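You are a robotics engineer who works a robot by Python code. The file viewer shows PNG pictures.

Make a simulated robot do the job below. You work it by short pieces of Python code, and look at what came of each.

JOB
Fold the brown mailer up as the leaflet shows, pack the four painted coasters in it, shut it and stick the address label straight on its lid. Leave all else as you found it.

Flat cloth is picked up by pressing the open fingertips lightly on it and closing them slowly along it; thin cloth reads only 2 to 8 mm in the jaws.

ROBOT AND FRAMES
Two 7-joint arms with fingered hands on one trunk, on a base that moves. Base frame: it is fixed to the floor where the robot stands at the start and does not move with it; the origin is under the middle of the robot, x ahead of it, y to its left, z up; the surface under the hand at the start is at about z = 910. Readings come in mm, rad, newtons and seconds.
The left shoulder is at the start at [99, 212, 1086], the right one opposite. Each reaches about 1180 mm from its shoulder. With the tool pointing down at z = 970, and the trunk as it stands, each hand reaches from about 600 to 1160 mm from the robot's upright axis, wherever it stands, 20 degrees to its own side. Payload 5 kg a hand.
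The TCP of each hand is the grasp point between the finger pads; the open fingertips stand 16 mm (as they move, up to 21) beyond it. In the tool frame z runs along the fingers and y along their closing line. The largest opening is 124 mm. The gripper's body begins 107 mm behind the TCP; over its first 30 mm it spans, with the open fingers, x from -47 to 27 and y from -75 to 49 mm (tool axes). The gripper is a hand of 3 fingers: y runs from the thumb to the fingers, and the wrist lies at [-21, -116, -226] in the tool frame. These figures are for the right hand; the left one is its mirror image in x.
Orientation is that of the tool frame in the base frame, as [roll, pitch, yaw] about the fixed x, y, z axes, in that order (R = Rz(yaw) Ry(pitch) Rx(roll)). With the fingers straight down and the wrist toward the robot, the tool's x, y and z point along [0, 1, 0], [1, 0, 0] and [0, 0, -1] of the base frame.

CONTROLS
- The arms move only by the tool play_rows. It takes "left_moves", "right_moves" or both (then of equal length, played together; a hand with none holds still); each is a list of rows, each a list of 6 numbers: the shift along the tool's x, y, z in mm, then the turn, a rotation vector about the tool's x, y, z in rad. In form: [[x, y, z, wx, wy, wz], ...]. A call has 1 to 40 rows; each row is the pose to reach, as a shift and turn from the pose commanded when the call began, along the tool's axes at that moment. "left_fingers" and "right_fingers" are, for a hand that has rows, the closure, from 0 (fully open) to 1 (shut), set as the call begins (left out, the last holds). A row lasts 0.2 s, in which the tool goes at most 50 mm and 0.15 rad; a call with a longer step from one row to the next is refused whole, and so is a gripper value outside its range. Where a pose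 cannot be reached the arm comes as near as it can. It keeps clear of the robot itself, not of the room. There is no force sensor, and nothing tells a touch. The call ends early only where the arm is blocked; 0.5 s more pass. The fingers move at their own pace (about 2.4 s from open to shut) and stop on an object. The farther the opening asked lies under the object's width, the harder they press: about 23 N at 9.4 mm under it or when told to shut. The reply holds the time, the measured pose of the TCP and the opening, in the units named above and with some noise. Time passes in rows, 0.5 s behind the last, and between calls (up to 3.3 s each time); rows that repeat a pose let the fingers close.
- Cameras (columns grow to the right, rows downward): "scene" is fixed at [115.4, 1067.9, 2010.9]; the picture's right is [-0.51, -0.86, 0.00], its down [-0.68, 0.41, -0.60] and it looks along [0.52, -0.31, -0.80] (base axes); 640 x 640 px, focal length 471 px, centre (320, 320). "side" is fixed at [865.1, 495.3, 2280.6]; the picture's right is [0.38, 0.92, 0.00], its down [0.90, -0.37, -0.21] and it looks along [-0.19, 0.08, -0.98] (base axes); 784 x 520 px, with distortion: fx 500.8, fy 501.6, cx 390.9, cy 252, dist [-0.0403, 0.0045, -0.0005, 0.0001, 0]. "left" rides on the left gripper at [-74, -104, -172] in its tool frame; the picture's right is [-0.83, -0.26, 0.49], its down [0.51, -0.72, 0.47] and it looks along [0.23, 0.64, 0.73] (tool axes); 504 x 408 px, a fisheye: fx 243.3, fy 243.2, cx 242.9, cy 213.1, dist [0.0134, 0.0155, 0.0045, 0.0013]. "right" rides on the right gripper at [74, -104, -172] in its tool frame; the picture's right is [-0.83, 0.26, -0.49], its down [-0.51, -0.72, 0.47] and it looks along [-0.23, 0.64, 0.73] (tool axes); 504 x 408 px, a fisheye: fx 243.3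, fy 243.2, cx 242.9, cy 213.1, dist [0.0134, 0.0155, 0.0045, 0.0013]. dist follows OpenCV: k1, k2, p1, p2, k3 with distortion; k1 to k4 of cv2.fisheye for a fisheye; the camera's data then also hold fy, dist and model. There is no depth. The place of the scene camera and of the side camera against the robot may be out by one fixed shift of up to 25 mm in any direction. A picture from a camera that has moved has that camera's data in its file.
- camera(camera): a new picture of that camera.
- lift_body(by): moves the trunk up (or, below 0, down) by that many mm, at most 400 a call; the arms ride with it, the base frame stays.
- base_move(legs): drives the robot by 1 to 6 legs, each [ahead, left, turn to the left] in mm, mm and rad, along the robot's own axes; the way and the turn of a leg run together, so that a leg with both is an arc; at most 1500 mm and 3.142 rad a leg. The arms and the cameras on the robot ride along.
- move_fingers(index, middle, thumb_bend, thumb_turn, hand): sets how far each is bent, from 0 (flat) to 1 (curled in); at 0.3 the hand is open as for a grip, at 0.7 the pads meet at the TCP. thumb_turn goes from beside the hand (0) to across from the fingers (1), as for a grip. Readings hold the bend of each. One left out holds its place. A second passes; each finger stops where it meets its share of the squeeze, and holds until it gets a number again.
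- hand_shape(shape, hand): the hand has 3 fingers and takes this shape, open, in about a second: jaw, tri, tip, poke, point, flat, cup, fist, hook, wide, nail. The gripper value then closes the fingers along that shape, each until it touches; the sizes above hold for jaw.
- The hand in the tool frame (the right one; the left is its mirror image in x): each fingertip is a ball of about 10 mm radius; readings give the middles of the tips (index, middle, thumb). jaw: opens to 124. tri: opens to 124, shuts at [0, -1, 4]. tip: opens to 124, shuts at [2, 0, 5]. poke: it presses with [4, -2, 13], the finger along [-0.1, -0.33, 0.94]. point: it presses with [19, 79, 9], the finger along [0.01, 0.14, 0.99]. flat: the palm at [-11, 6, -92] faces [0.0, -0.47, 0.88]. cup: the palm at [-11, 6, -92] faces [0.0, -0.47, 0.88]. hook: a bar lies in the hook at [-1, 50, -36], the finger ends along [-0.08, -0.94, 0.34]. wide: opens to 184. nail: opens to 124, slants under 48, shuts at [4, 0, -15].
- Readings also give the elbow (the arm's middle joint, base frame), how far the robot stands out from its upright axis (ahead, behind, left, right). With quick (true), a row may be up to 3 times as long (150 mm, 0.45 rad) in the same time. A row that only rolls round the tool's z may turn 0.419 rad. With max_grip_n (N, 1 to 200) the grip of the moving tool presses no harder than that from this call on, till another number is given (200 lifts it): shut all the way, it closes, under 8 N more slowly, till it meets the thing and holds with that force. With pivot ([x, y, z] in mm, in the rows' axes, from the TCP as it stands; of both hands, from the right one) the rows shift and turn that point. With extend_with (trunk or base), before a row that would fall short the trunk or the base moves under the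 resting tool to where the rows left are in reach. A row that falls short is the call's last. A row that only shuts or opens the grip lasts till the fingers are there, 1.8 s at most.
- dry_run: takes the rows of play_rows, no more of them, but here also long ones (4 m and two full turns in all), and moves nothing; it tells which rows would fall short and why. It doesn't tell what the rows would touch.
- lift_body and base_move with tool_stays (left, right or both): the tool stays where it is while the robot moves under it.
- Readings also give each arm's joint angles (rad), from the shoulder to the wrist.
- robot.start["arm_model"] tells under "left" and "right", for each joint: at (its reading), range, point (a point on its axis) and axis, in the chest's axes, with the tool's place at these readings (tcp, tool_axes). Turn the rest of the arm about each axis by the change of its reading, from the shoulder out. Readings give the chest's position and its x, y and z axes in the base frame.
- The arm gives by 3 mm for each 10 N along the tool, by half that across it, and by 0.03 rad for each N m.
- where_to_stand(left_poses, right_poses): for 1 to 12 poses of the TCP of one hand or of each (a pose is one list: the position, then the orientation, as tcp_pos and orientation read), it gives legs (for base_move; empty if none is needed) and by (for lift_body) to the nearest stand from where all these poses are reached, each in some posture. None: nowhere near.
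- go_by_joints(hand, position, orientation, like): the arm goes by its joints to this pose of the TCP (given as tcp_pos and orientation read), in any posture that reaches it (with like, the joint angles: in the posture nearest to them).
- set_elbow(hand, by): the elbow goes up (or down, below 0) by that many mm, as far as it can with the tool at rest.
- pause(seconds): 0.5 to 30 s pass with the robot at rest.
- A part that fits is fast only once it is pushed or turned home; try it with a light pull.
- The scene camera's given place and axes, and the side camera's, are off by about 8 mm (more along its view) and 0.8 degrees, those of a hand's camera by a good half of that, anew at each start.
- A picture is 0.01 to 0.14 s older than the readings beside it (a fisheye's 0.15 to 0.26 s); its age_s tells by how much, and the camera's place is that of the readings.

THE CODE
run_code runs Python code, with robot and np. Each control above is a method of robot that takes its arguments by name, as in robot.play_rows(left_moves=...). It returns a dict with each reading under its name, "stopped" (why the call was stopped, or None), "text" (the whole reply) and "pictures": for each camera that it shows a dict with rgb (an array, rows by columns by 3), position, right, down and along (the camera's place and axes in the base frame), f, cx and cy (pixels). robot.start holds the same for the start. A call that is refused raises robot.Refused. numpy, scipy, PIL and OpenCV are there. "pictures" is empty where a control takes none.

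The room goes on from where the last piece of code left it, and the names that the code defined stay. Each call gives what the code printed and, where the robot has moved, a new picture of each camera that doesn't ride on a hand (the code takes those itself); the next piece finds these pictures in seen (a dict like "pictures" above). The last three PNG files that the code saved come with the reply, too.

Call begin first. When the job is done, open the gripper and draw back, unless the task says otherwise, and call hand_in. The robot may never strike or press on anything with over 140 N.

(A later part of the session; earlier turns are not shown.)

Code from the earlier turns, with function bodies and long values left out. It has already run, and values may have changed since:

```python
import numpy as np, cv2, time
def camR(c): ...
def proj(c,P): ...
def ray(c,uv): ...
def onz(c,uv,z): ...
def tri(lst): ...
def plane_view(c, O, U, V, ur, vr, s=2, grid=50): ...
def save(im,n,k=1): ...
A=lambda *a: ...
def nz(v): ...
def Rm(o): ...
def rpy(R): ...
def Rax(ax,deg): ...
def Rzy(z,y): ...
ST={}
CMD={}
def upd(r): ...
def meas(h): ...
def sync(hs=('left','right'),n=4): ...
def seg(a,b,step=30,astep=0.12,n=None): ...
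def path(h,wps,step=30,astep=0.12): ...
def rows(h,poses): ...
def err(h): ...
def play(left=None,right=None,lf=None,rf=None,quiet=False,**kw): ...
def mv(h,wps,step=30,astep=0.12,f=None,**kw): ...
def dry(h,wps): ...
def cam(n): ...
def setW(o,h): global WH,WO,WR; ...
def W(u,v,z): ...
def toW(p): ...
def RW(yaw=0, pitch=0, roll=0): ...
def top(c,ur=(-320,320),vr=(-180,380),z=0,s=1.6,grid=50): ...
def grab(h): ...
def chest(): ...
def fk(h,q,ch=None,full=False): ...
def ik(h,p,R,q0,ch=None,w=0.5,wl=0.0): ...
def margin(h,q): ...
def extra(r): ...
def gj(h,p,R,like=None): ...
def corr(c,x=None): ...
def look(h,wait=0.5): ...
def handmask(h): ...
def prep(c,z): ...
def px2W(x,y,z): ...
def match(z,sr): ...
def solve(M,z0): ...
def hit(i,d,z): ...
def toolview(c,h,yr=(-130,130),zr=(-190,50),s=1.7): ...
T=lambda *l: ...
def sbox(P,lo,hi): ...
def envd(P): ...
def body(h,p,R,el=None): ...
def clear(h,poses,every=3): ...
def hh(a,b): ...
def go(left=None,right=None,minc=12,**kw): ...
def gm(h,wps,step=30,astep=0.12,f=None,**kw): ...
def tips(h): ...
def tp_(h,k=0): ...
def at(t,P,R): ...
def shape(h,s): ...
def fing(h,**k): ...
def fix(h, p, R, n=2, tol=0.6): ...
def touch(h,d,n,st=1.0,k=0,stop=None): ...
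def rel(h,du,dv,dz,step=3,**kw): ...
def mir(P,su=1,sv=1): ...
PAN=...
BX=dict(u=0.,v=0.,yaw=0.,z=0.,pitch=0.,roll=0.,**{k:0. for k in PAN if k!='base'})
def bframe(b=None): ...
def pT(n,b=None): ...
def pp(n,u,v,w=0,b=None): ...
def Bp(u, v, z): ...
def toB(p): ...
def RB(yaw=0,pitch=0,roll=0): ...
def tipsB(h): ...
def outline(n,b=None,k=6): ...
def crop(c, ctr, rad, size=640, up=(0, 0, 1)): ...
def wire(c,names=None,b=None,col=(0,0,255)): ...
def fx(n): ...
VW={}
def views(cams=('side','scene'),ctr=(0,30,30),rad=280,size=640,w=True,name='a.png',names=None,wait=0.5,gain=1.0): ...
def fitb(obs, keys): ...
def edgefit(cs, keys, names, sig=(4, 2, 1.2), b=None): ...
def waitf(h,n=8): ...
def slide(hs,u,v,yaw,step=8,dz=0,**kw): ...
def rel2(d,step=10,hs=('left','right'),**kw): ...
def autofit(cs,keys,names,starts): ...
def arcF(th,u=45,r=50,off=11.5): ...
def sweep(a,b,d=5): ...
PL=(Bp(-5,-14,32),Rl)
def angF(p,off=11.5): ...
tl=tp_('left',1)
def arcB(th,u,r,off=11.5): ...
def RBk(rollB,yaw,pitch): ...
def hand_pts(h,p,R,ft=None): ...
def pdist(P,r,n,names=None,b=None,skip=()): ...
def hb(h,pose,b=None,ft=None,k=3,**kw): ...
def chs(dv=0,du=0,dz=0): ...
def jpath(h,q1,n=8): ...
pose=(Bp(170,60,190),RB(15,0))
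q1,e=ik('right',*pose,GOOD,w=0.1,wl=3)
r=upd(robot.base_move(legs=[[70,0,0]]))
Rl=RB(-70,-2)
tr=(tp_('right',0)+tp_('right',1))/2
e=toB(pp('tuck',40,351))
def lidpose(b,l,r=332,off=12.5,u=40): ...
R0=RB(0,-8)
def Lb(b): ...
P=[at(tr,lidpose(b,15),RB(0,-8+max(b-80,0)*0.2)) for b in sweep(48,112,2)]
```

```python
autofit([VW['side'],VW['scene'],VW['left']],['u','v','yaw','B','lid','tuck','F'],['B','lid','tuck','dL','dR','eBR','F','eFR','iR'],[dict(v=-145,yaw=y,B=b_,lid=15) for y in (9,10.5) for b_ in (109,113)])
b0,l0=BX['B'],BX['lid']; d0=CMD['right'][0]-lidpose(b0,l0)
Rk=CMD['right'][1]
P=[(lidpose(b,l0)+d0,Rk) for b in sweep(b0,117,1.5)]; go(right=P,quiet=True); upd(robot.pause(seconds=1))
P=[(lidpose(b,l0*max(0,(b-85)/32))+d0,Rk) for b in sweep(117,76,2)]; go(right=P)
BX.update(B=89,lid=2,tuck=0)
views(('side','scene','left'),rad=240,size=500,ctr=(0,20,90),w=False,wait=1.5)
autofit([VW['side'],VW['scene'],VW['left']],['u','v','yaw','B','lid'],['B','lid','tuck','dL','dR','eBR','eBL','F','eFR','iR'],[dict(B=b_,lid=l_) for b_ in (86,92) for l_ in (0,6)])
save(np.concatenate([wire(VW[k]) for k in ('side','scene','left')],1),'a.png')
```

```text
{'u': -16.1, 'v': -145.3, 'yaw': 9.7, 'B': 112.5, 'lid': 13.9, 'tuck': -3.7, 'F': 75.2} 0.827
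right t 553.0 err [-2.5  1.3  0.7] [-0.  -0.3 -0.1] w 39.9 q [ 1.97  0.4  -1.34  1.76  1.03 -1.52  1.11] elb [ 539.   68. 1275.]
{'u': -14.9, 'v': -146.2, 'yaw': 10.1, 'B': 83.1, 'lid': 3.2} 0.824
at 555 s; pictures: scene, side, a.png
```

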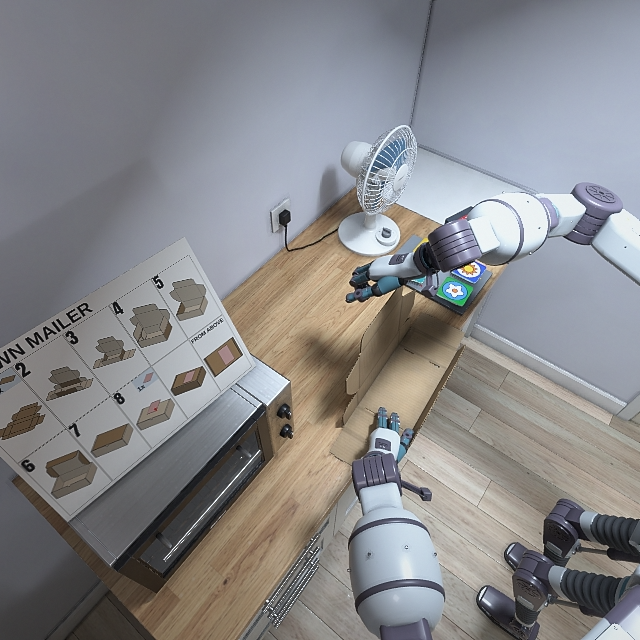

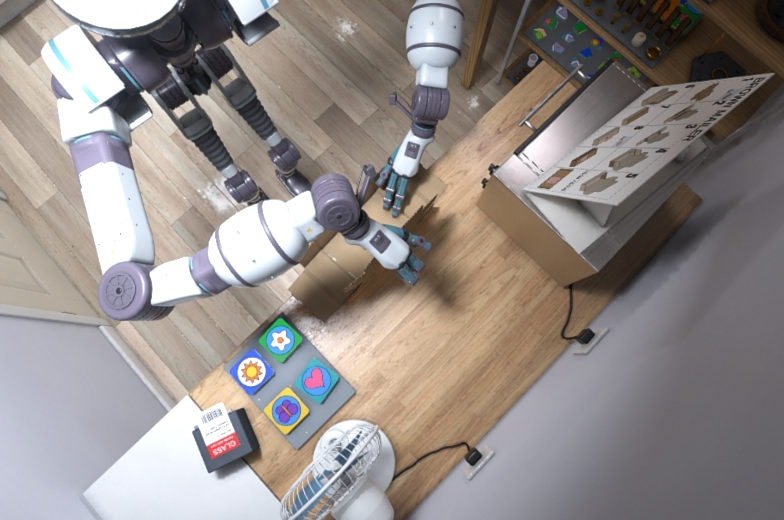

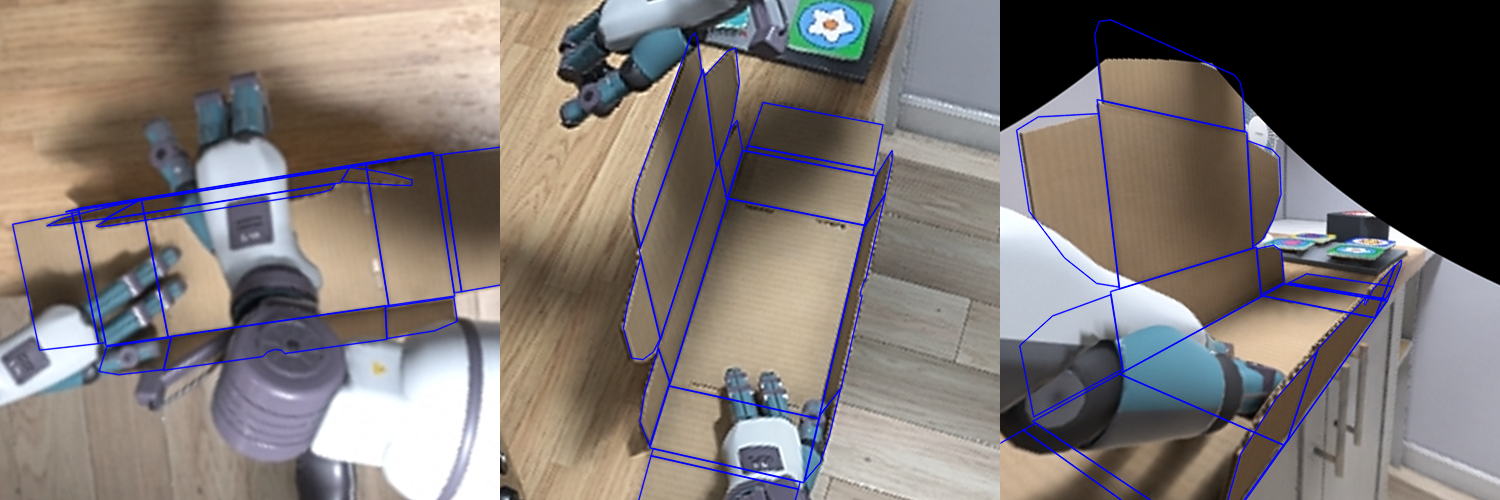

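```python
def Rb(b): return RB(0,-8+max(b-80,0)*0.2)
print(hb('left',meas('left'),dict(B=124,lid=15),names=['B','eBL','lid','dL','tuck']))
P=[at(tr,lidpose(b,float(np.clip((b-83)*0.5,0,14))),Rb(b)) for b in sweep(77,124,2)]; go(right=P,quiet=True); upd(robot.pause(seconds=2))
P=[at(tr,lidpose(b,14*max(0,(b-88)/36),r=332+max(0,100-b)*0.5),Rb(b)) for b in sweep(124,82,1.2)]; go(right=P)
views(('side','scene','left'),rad=240,size=500,ctr=(0,20,90),w=False,wait=1.5)
autofit([VW['side'],VW['scene'],VW['left']],['u','v','yaw','B','lid'],['B','lid','tuck','dL','dR','eBR','eBL','F','eFR','iR'],[dict(B=b_,lid=l_) for b_ in (86,92) for l_ in (0,6)])
save(np.concatenate([wire(VW[k]) for k in ('scene','left')],1),'a.png')
```

```text
[(10, 'dL', 'knuckle'), (24, 'eBL', 'mid6'), (24, 'lid', 'mid6')]
right t 569.8 err [-0.8  0.2  2.5] [0.4 0.  0. ] w 40.0 q [ 2.    0.4  -1.31  1.77  1.16 -1.61  1.13] elb [ 542.   65. 1290.]
{'u': -14.3, 'v': -146.3, 'yaw': 9.9, 'B': 99.4, 'lid': 1.8} 0.838
at 571 s; pictures: scene, side, a.png
```

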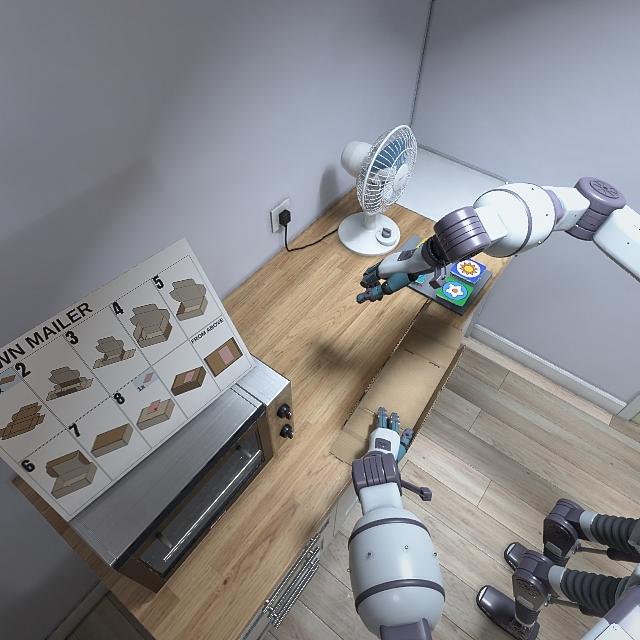

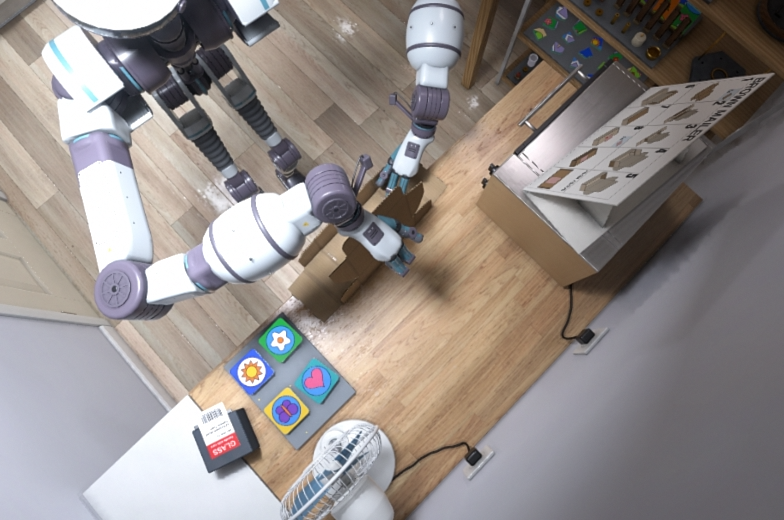

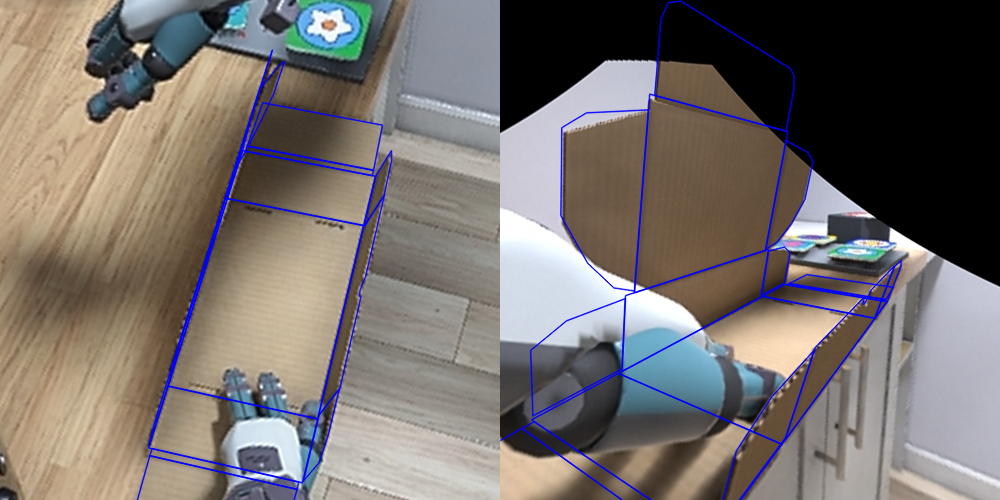

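```python
p=tipsB('right')[0]
gm('right',[(CMD['right'][0]+A(0,0,60),None),at(tr,Bp(150,-70,340),RB(15,5))],quiet=True)
shape('right','point'); waitf('right'); sync(('right',),1); tr=tp_('right',0); print(ST['right_fingertips'])
R0=RB(25,35)
def lidin(b,u=40,v=255): return pp('lid',u,v,11.5,dict(BX,B=b))
P=path('right',[at(tr,lidin(115),R0),at(tr,lidin(103),R0)],step=20); print(min(hb('right',x,k=1) for x in P)); go(right=P,quiet=True); fix('right',*P[-1])
go(right=[at(tr,lidin(b),R0) for b in sweep(103,88,1.5)]); upd(robot.pause(seconds=0.5))
go(right=[at(tr,lidin(b),R0) for b in sweep(88,108,3)],quiet=True)
BX['B']=90
views(('side','scene','left'),rad=240,size=500,ctr=(0,20,90),w=False,wait=1.0)
autofit([VW['side'],VW['scene'],VW['left']],['u','v','yaw','B','lid'],['B','lid','tuck','dL','dR','eBR','eBL','F','eFR','iR'],[dict(B=b_,lid=l_) for b_ in (88,93) for l_ in (0,)])
save(np.concatenate([wire(VW[k]) for k in ('scene','left')],1),'a.png')
```

```text
[[19.0, 77.5, 0.0], [-14.3, -8.1, -69.5], [22.7, 37.2, -32.2]]
[(11, 'lid', 'idx_tip')]
right t 585.5 err [-1.5  0.5  0.9] [-0.  -0.1  0.1] w 0.0 q [ 1.51  0.84 -1.31  2.28  0.22 -0.87  1.12] elb [ 452. -146. 1123.]
{'u': -14.3, 'v': -147.3, 'yaw': 9.9, 'B': 87.3, 'lid': 1.6} 0.825
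at 589 s; pictures: scene, side, a.png
```

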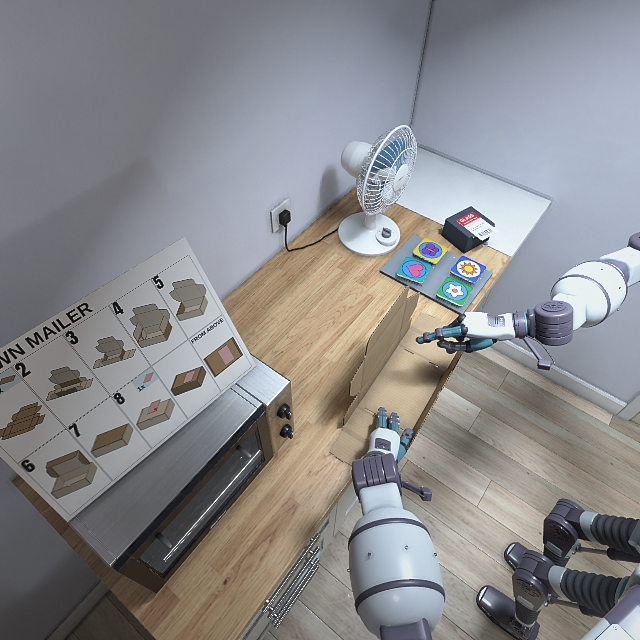

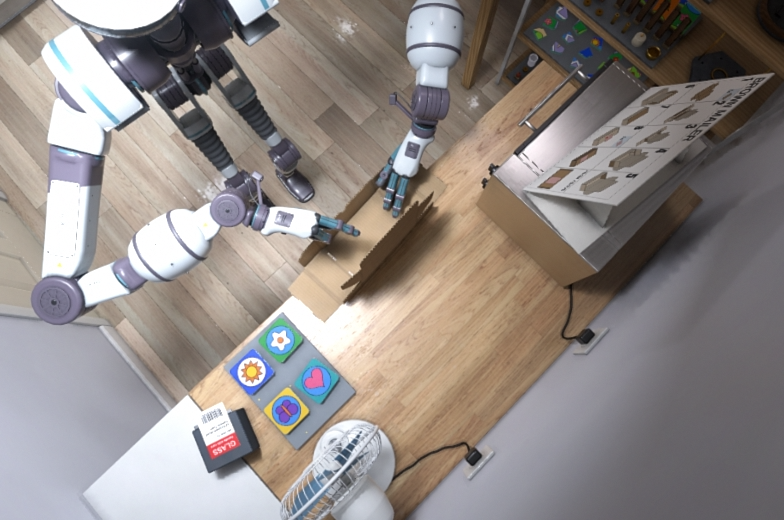

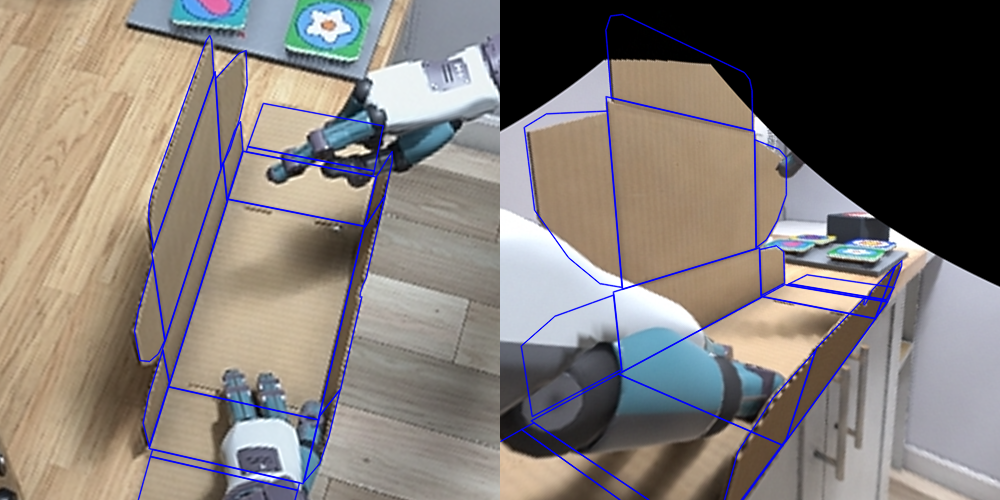

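```python
gm('right',[at(tr,Bp(120,-150,150),RB(25,30))],quiet=True)
mv('left',[(CMD['left'][0]+A(0,0,25),None)],step=4,quiet=True)
Rl=RB(-70,-2); gm('left',[at(tl,Bp(-92,0,150),Rl)],step=20,quiet=True)
shape('left','point'); waitf('left'); sync(('left',),1); tl=tp_('left',0); print(ST['left_fingertips'])
Rl=RB(-78,-5); PL=at(tl,Bp(-10,22,26),Rl); print(hb('left',at(tl,Bp(-10,22,12),Rl),dict(F=120),names=[k for k in PAN if k!='base']))
P=path('left',[at(tl,Bp(-10,22,130),Rl),PL],step=15); print(min(hb('left',x,k=1) for x in P)); go(left=P,quiet=True); fix('left',*PL)
mv('left',[at(tl,Bp(-10,22,4),Rl)],step=3); print(tipsB('left'))
R0=RB(20,30)
gm('right',[at(tr,Bp(30,-150,50),R0),at(tr,arcF(62,30,r=52),R0)],step=15,quiet=True); fix('right',*at(tr,arcF(62,30,r=52),R0))
go(right=[at(tr,arcF(a,30,r=52),R0) for a in sweep(62,112,4)]); print(angF(tipsB('right')[0]),tp_('right',0))
BX['F']=112
views(('side','scene','left'),rad=170,size=500,ctr=(0,-30,40))
```

```text
Traceback (most recent call last):
  File "code58", line 2, in <module>
    gm('right',[at(tr,Bp(120,-150,150),RB(25,30))],quiet=True)
    ~~^^^^^^^^^^^^^^^^^^^^^^^^^^^^^^^^^^^^^^^^^^^^^^^^^^^^^^^^
RuntimeError: right clearance ((185, 'counter', 'thumb', 0), 80.5, 0.01)
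at 589 s; pictures: none, as the robot has not moved
```

```python
def step(ahead=0,left=0,turn=0):
    r=upd(robot.base_move(legs=[[ahead,left,turn]])); sync(n=2); print('base',ST['robot x, y, heading'],toW(chest()[0]).round(),r['stopped'],extra(r))
mv('left',[(CMD['left'][0]+A(0,0,25),None)],step=4,quiet=True)
Rl=RB(-70,-2); gm('left',[at(tl,Bp(-92,0,150),Rl)],step=20,quiet=True)
step(-150)
gm('right',[at(tr,Bp(120,-150,150),RB(25,30))],quiet=True)
shape('left','point'); waitf('left'); sync(('left',),1); tl=tp_('left',0); print(ST['left_fingertips'])
Rl=RB(-78,-5); PL=at(tl,Bp(-10,22,26),Rl); print(hb('left',at(tl,Bp(-10,22,12),Rl),dict(F=120),names=[k for k in PAN if k!='base']))
P=path('left',[at(tl,Bp(-10,22,130),Rl),PL],step=15); print(min(hb('left',x,k=1) for x in P)); go(left=P,quiet=True); fix('left',*PL)
mv('left',[at(tl,Bp(-10,22,4),Rl)],step=3); print(tipsB('left'))
R0=RB(20,30)
gm('right',[at(tr,Bp(30,-150,50),R0),at(tr,arcF(62,30,r=52),R0)],step=15,quiet=True); fix('right',*at(tr,arcF(62,30,r=52),R0))
go(right=[at(tr,arcF(a,30,r=52),R0) for a in sweep(62,112,4)]); print(angF(tipsB('right')[0]),tp_('right',0))
BX['F']=112
views(('side','scene','left'),rad=170,size=500,ctr=(0,-30,40))
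```

```text
base [-196.7, 229.8, 0.278] [  92. -882.  373.] None []
[[-19.0, 77.2, -0.7], [13.5, -9.4, -68.8], [-22.4, 37.4, -31.7]]
[(4, 'dL', 'cuff'), (9, 'lid', 'knuckle'), (16, 'B', 'mid3')]
[(8, 'dL', 'cuff')]
left t 608.4 err [-0.8 -2.4  6.2] [-1.4 -0.3 -0.5] w 119.1 q [ 1.71  0.83 -1.41  1.49  1.73 -1.03 -0.64] elb [  37.  864. 1189.]
[[ -7.3  20.7  11.6]
 [-95.1  35.8  85.3]
 [-44.5   9.   45.7]]
right t 615.2 err [-0.  -0.9  0. ] [ 0.  -0.2  0. ] w 118.9 q [ 1.34  0.79 -1.35  2.17  0.06 -0.89  1.16] elb [ 286. -176. 1062.]
(111.0, 52.6) [19.6 76.7  0.3]
at 616 s; pictures: scene, side, a.png
```

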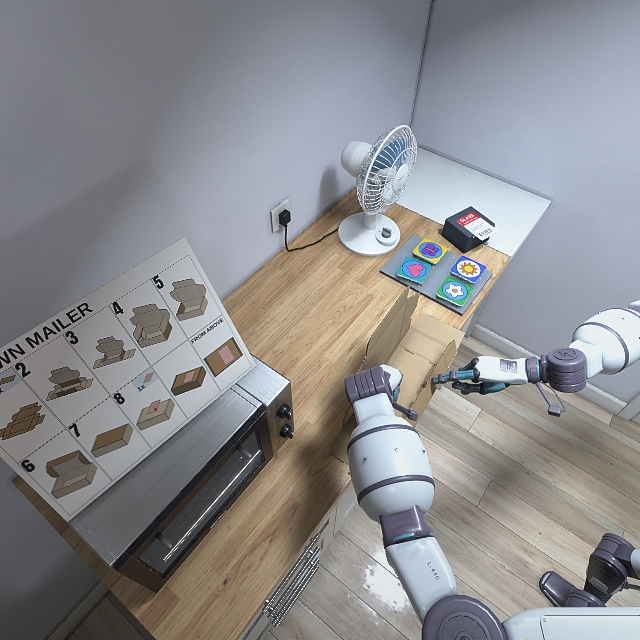

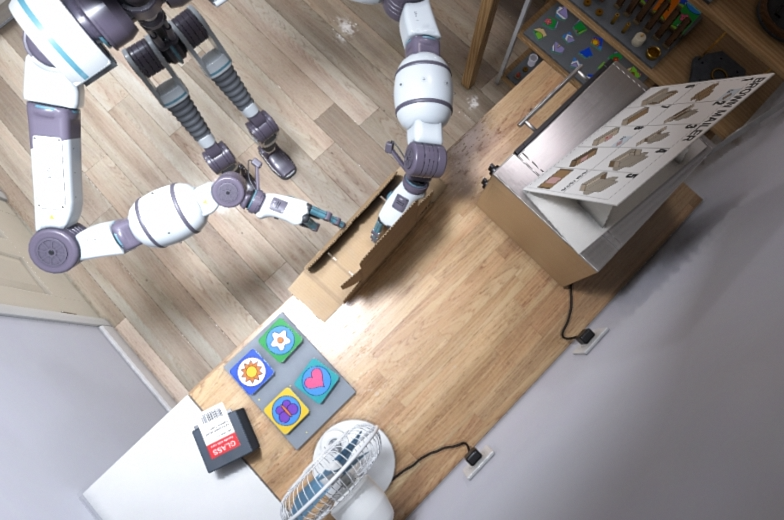

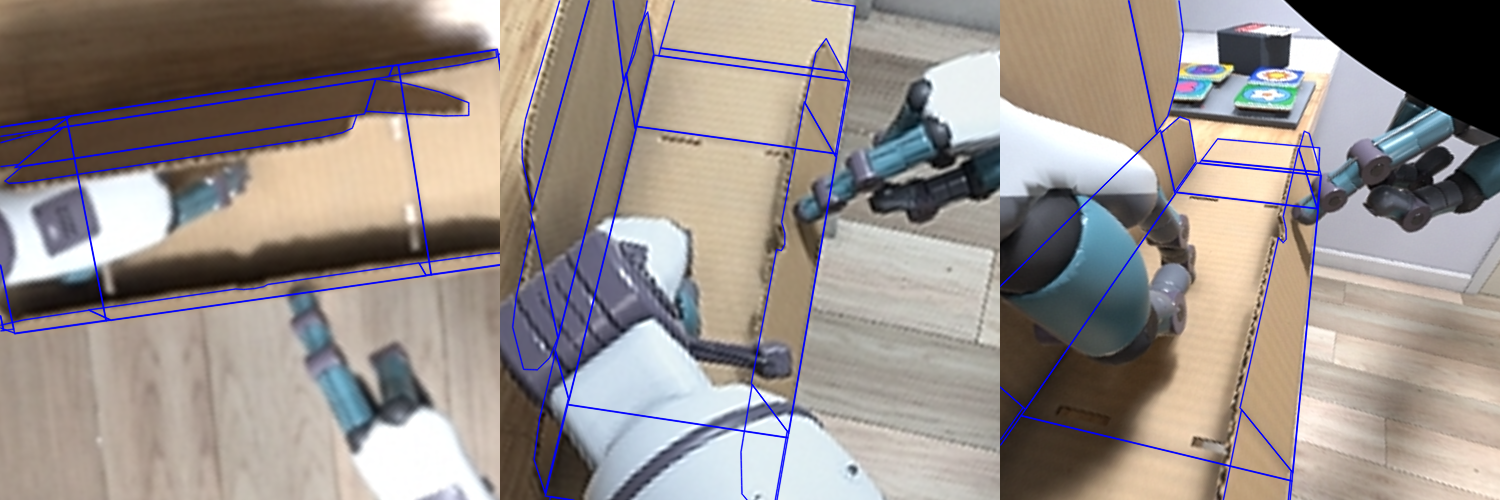

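```python
go(right=[at(tr,arcF(a,30,r=52),R0) for a in (114,116.5,116.5,116.5)],quiet=True); print(angF(tipsB('right')[0]))
go(right=[at(tr,arcF(a,30,r=52),R0) for a in sweep(116,70,3)],quiet=True)
BX['F']=91
views(('side','scene','left'),rad=170,size=500,ctr=(0,-30,40),w=False,wait=1)
autofit([VW['side'],VW['scene'],VW['left']],['u','v','yaw','F','B'],['B','eBR','F','eFR','iR','sR','base'],[dict(F=a) for a in (88,94)])
save(np.concatenate([wire(VW[k]) for k in ('side','scene','left')],1),'a.png')
```

```text
(116.7, 56.4)
{'u': -13.9, 'v': -146.0, 'yaw': 9.6, 'F': 88.5, 'B': 89.4} 0.79
at 622 s; pictures: scene, side, a.png
```

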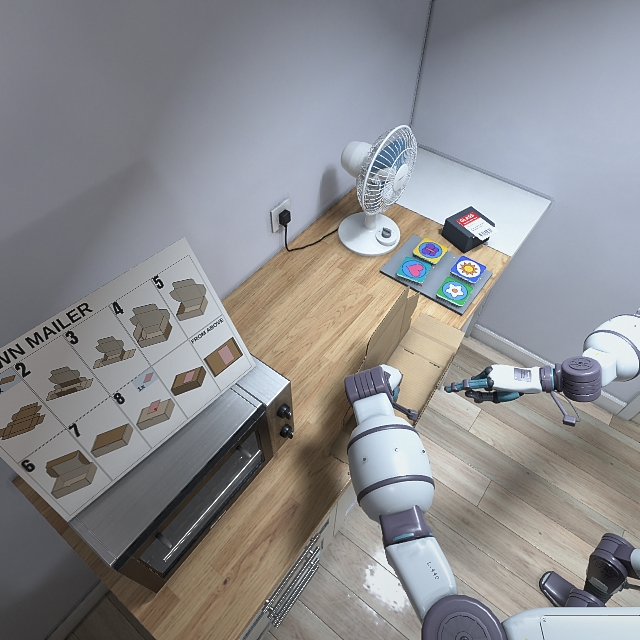

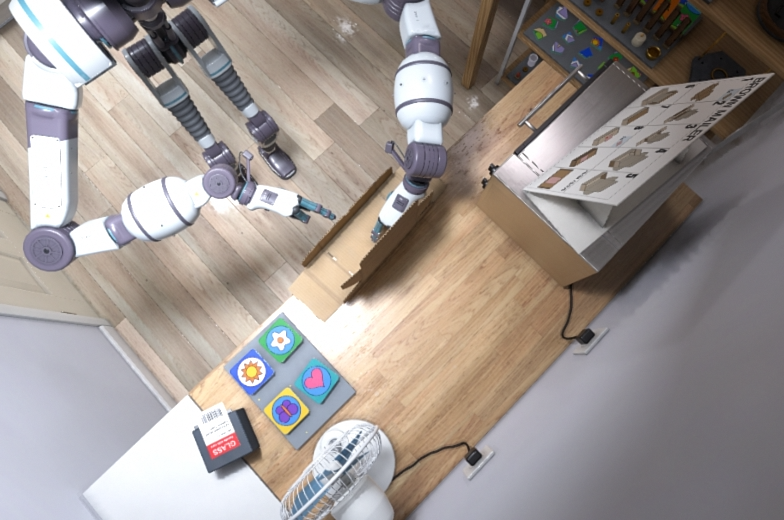

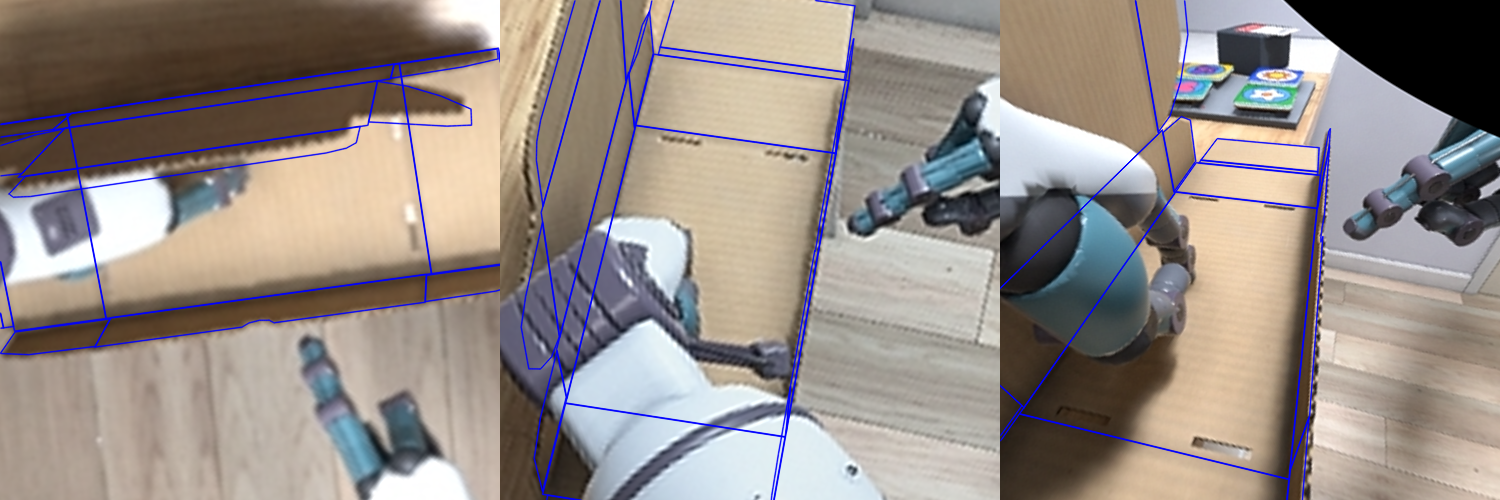

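```python
BX['B']=87.5
def earP(n,phi,r=50,z=28,off=11.5):
    su=1 if n[2]=='R' else -1; sv=-1 if n[1]=='F' else 1; t=np.radians(phi)
    return Bp(su*(113+r*np.cos(t)+off*np.sin(t)),sv*(74.5-r*np.sin(t)+off*np.cos(t)),z)
R0=RB(55,15)
P=path('right',[at(tr,Bp(100,-130,45),RB(40,20)),at(tr,earP('eFR',-18),R0)],step=15); print(min(hb('right',x,k=1) for x in P)); go(right=P,quiet=True); fix('right',*P[-1])
go(right=[at(tr,earP('eFR',a),R0) for a in sweep(-18,115,4)]); print(tipsB('right')[0],toB(earP('eFR',115)))
BX['eFR']=115
views(('left',),rad=110,size=450,ctr=(100,-30,30)); v1=wire(VW['left'])
go(right=[at(tr,earP('eFR',a),R0) for a in sweep(115,55,4)],quiet=True)
views(('left','side','scene'),rad=110,size=450,ctr=(100,-30,30),w=False,wait=1)
autofit([VW['scene'],VW['left']],['eFR'],['eFR'],[dict(eFR=a) for a in range(60,111,10)])
save(np.concatenate([v1]+[wire(VW[k]) for k in ('left','side')],1),'a.png')
```

```text
[(13, 'eFR', 'idx_tip')]
right t 633.6 err [-0.6  0.4  0.2] [ 0.2 -0.3 -0.4] w 0.0 q [ 1.94  0.82 -1.87  1.69  2.   -0.39 -0.62] elb [ 344. -170. 1247.]
[101.8 -23.6  28.2] [102.29162646 -24.32450064  28.        ]
{'eFR': 78.4} 0.645
at 639 s; pictures: scene, side, a.png
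```

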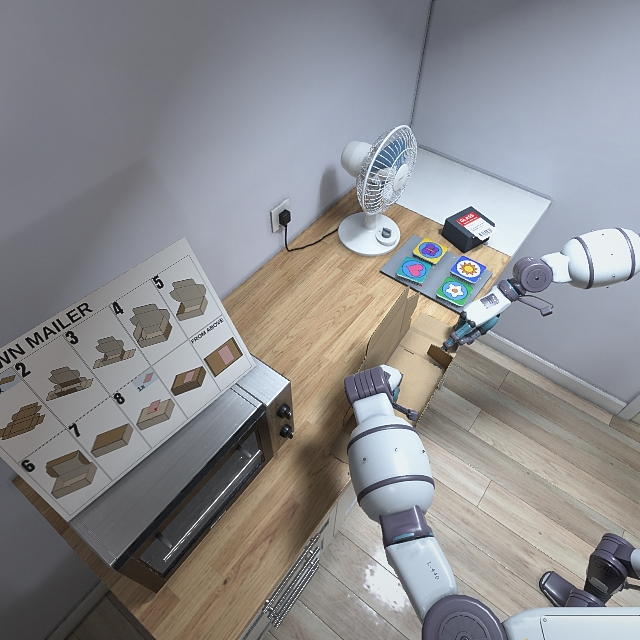

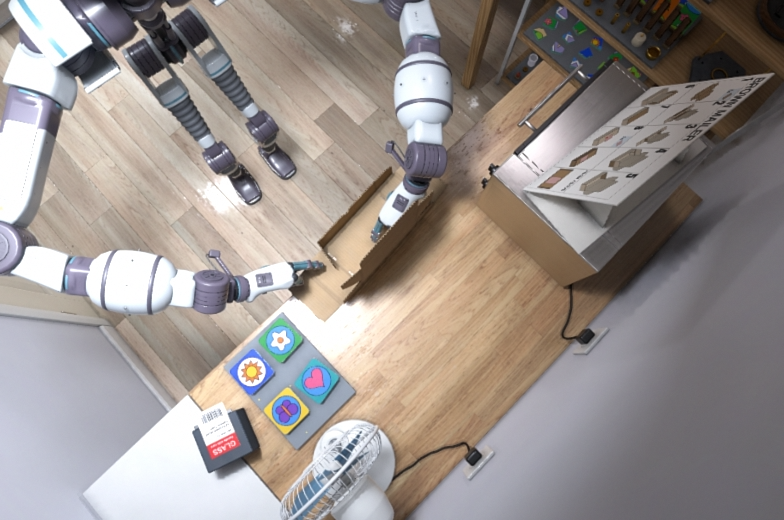

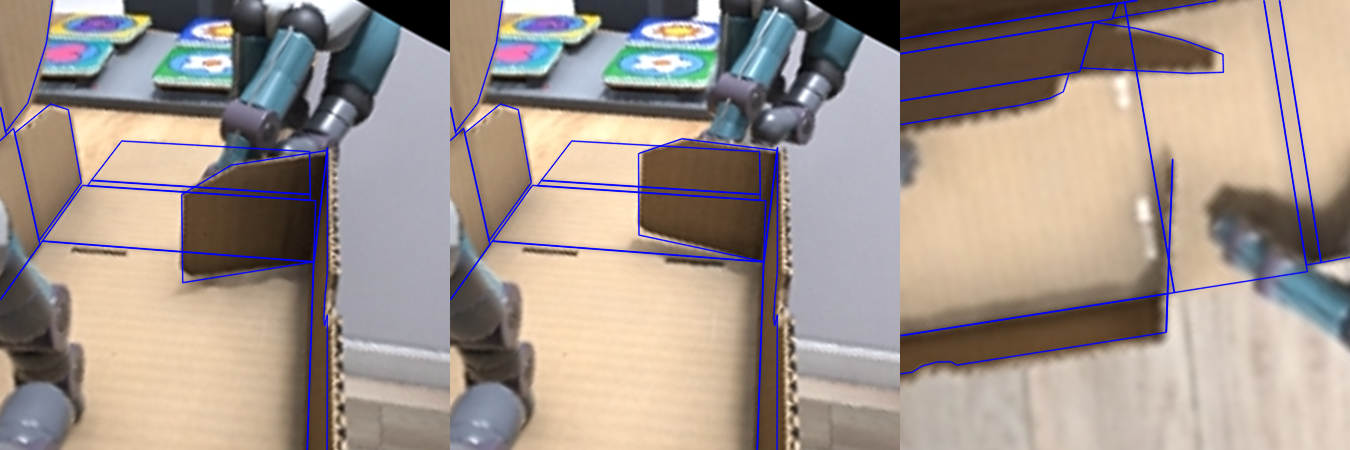

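```python
go(right=[at(tr,earP('eFR',a),R0) for a in list(sweep(55,125,4))+[125]*3],quiet=True)
go(right=[at(tr,earP('eFR',a),R0) for a in sweep(125,60,3)],quiet=True)
views(('left','side','scene'),rad=110,size=450,ctr=(100,-30,30),w=False,wait=1)
autofit([VW['scene'],VW['left'],VW['side']],['eFR','F'],['eFR','F'],[dict(eFR=a,F=87) for a in range(80,101,6)])
save(np.concatenate([wire(VW[k]) for k in ('left','side','scene')],1),'a.png')
```

```text
{'eFR': 90.5, 'F': 84.8} 0.861
at 650 s; pictures: scene, side, a.png
```

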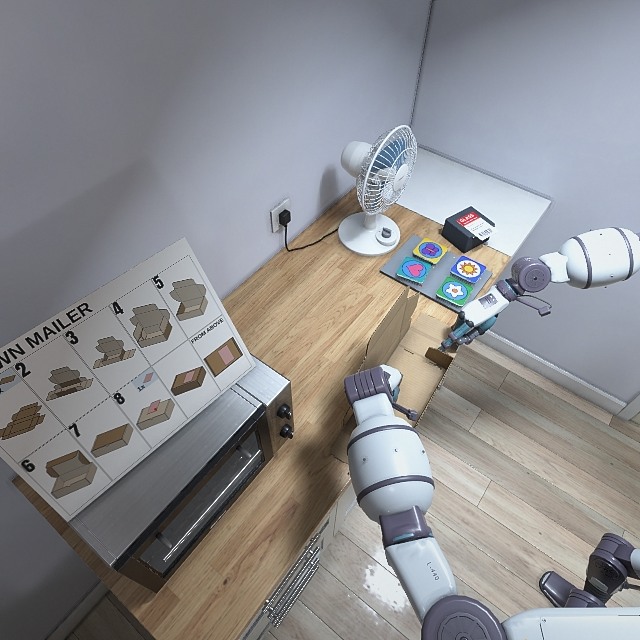

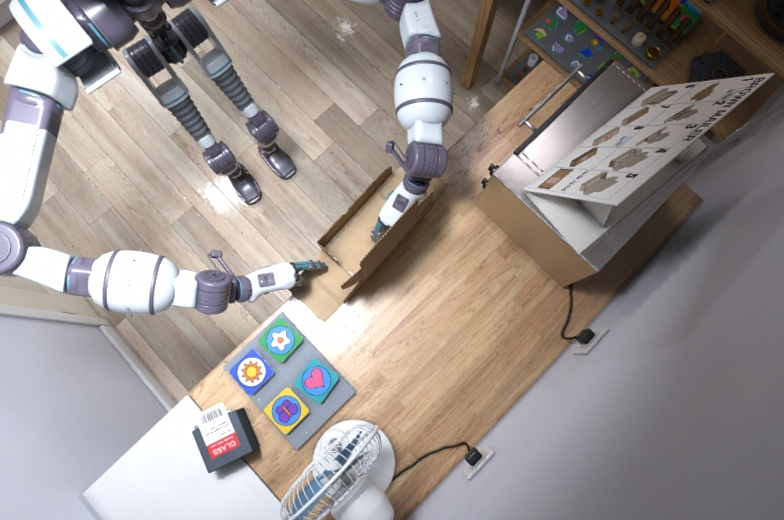

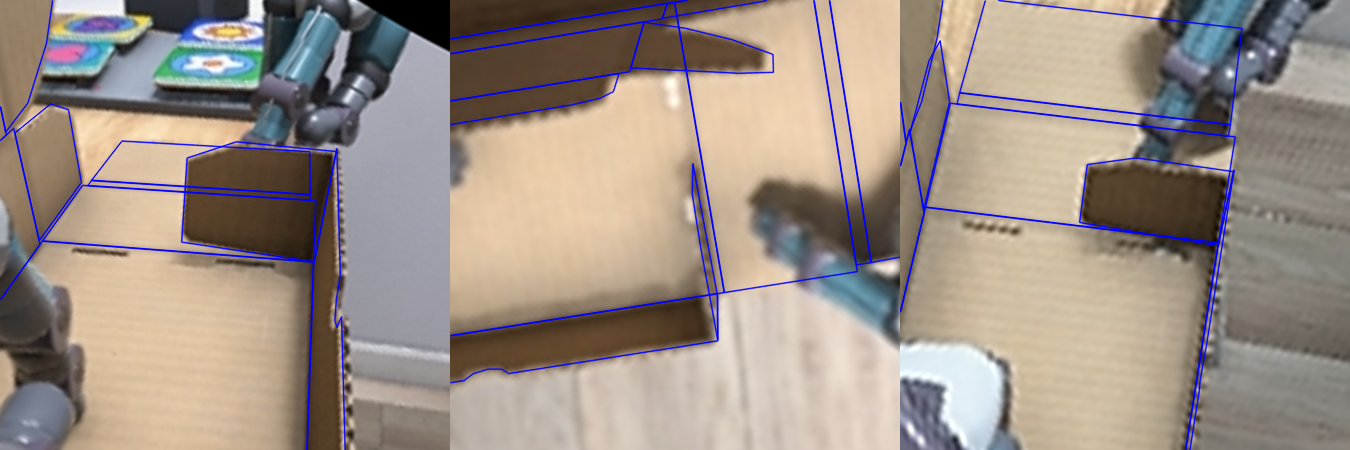

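```python
def stepstay(ahead=0,left=0,turn=0,who='both'):
    r=upd(robot.base_move(legs=[[ahead,left,turn]],tool_stays=who)); sync(n=2); print('base',ST['robot x, y, heading'],toW(chest()[0]).round(),r['stopped'],extra(r),ST['left_joint angles'],ST['right_joint angles'])
gm('right',[at(tr,Bp(215,-20,90),RB(65,15))],step=15,quiet=True)
mv('left',[at(tl,Bp(-10,15,32),Rl)],step=4,quiet=True)
stepstay(95)
print(tipsB('left')[0])
PL=at(tl,Bp(-25,5,26),Rl); mv('left',[PL],step=5,quiet=True); fix('left',*PL); mv('left',[at(tl,Bp(-25,5,4),Rl)],step=3,quiet=True)
R0=RB(92,15)
P=path('right',[at(tr,Bp(225,60,70),RB(80,15)),at(tr,Bp(215,110,40),R0),at(tr,earP('eBR',-18),R0)],step=15); print(min(hb('right',x,k=1) for x in P),clear('right',P))
def Re(a): return RB(92-np.clip(a-40,0,80)*0.2,15)
for a in (0,30,60,90,110,125): print(a,hb('right',at(tr,earP('eBR',a),Re(a)),dict(eBR=a,B=90),skip=('idx_tip',)))
```

```text
base [-108.1, 261.0, 0.278] [  91. -786.  373.] None [] [1.742, 0.993, -1.44, 1.824, 1.653, -1.019, -0.435] [1.892, 1.065, -1.674, 1.773, 2.21, -0.71, -0.976]
[-7.  14.1 32.3]
[(14, 'eBR', 'idx_tip')] ((43, 'board', 'thumb', 15), 0.0, 0.54)
0 [(1, 'eBR', 'idx8'), (35, 'sR', 'idx8'), (37, 'iR', 'thb_tip')]
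30 [(4, 'eBR', 'idx8'), (33, 'sR', 'idx8'), (34, 'iR', 'thb_tip')]
60 [(5, 'eBR', 'idx8'), (31, 'dR', 'idx4'), (33, 'sR', 'idx8')]
90 [(5, 'eBR', 'idx8'), (20, 'dR', 'knuckle'), (26, 'eFR', 'idx8')]
110 [(5, 'eBR', 'idx8'), (9, 'dR', 'knuckle'), (20, 'eFR', 'idx8')]
125 [(0, 'dR', 'knuckle'), (4, 'eBR', 'idx8'), (22, 'eFR', 'thb_tip')]
at 662 s; pictures: scene, side
```

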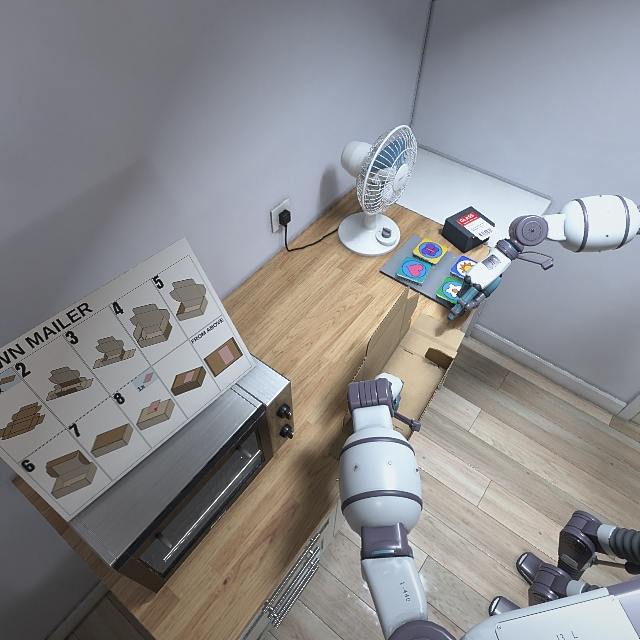

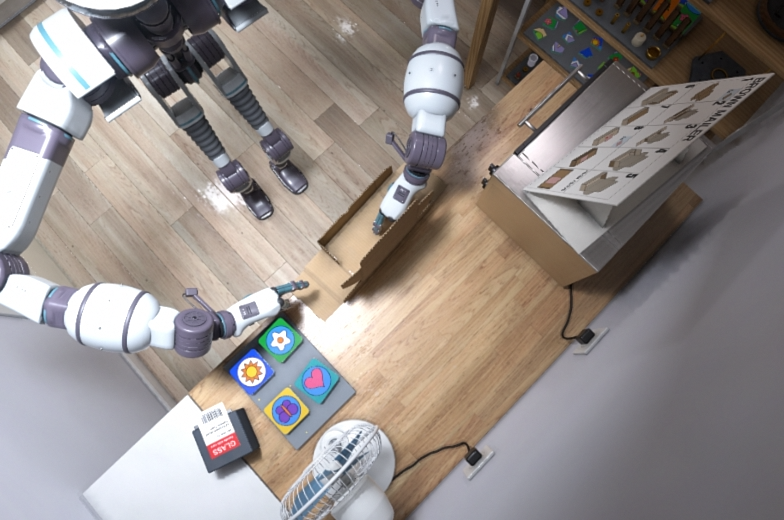

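```python
def Re(a): return RB(92-np.clip(a-35,0,90)*0.29,15+np.clip(a-35,0,90)*0.04)
print(hb('right',at(tr,earP('eBR',125),Re(125)),dict(eBR=125,B=90),skip=('idx_tip',)))
go(right=P); fix('right',*P[-1])
go(right=[at(tr,earP('eBR',a),Re(a)) for a in list(sweep(-18,125,4))+[125]*3]); print(tipsB('right')[0],toB(earP('eBR',125)))
BX['eBR']=125; views(('left',),rad=110,size=450,ctr=(100,20,30)); v1=wire(VW['left'])
go(right=[at(tr,earP('eBR',a),Re(125)) for a in sweep(125,72,3)],quiet=True)
views(('left','side','scene'),rad=110,size=450,ctr=(100,20,30),w=False,wait=1)
autofit([VW['scene'],VW['left'],VW['side']],['eBR','B'],['eBR','B','lid'],[dict(eBR=a,B=90) for a in range(80,101,6)])
save(np.concatenate([v1]+[wire(VW[k]) for k in ('left','scene')],1),'a.png')
```

```text
[(6, 'eBR', 'idx8'), (16, 'dR', 'knuckle'), (16, 'eFR', 'thb_tip')]
right t 665.2 err [-1.9  0.5  0.3] [-0.   0.  -0.1] w 0.0 q [ 1.78  0.5  -1.54  0.92  2.39 -1.29 -1.56] elb [ 478.   -0. 1185.]
right t 675.0 err [ 1.4 -1.   0.8] [ 0.1 -0.3  0.2] w 118.9 q [ 1.8   0.83 -1.7   1.68  2.19 -0.54 -0.98] elb [ 431. -149. 1206.]
[94.8 27.3 28.6] [93.74142669 26.94626877 28.        ]
{'eBR': 87.5, 'B': 94.5} 0.551
at 681 s; pictures: scene, side, a.png
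```

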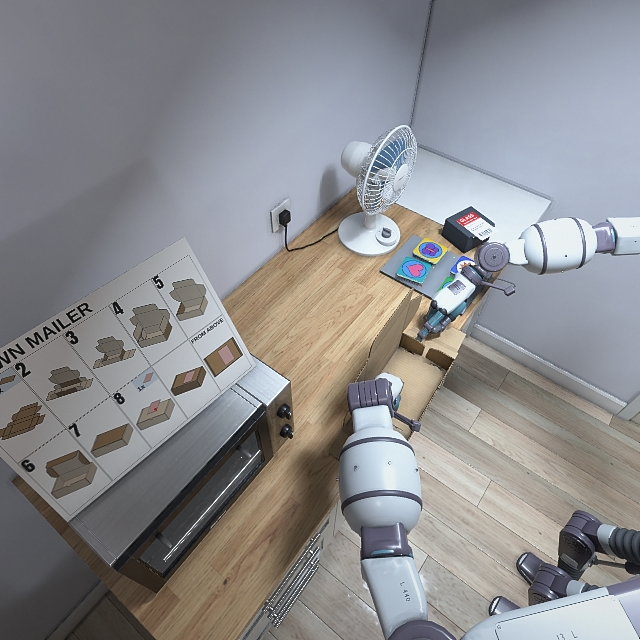

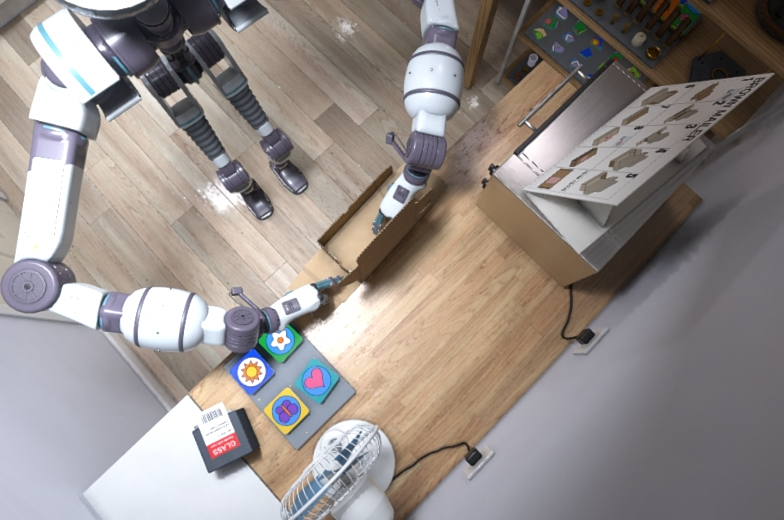

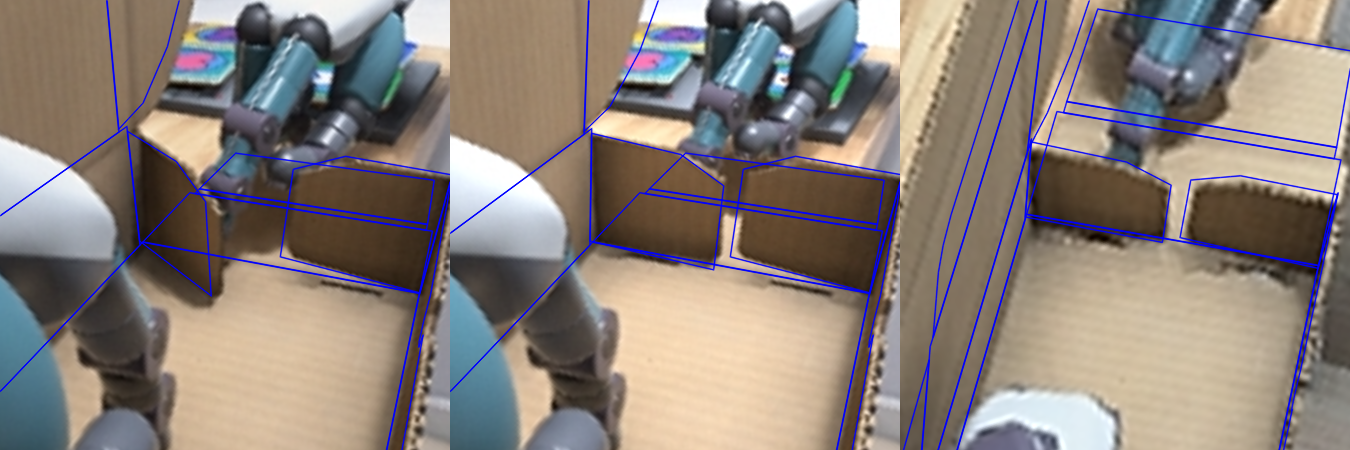

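```python
gm('right',[at(tr,Bp(175,10,40),Re(125)),at(tr,Bp(200,-10,110),RB(60,10))],step=12,quiet=True)
BX.update(B=91,eBR=92,F=84)
views(('left','right','side','scene'),rad={'left':140,'right':150,'side':220,'scene':220},size=560,ctr=(70,0,40),w=False,wait=1)
autofit([VW[k] for k in ('scene','left','side','right')],['u','v','yaw','eBR','eFR','B','F','lid','dR'],['eBR','eFR','B','lid','F','dR','sR','iR','tuck'],[{},dict(F=81)])
save(np.concatenate([np.concatenate([wire(VW[k]) for k in ks],1) for ks in (('left','right'),('side','scene'))],0),'a.png')
```

```text
{'u': -16.5, 'v': -149.9, 'yaw': 9.6, 'eBR': 85.3, 'eFR': 87.1, 'B': 91.7, 'F': 85.9, 'lid': -1.3, 'dR': 10.2} 0.966
at 685 s; pictures: scene, side, a.png
```

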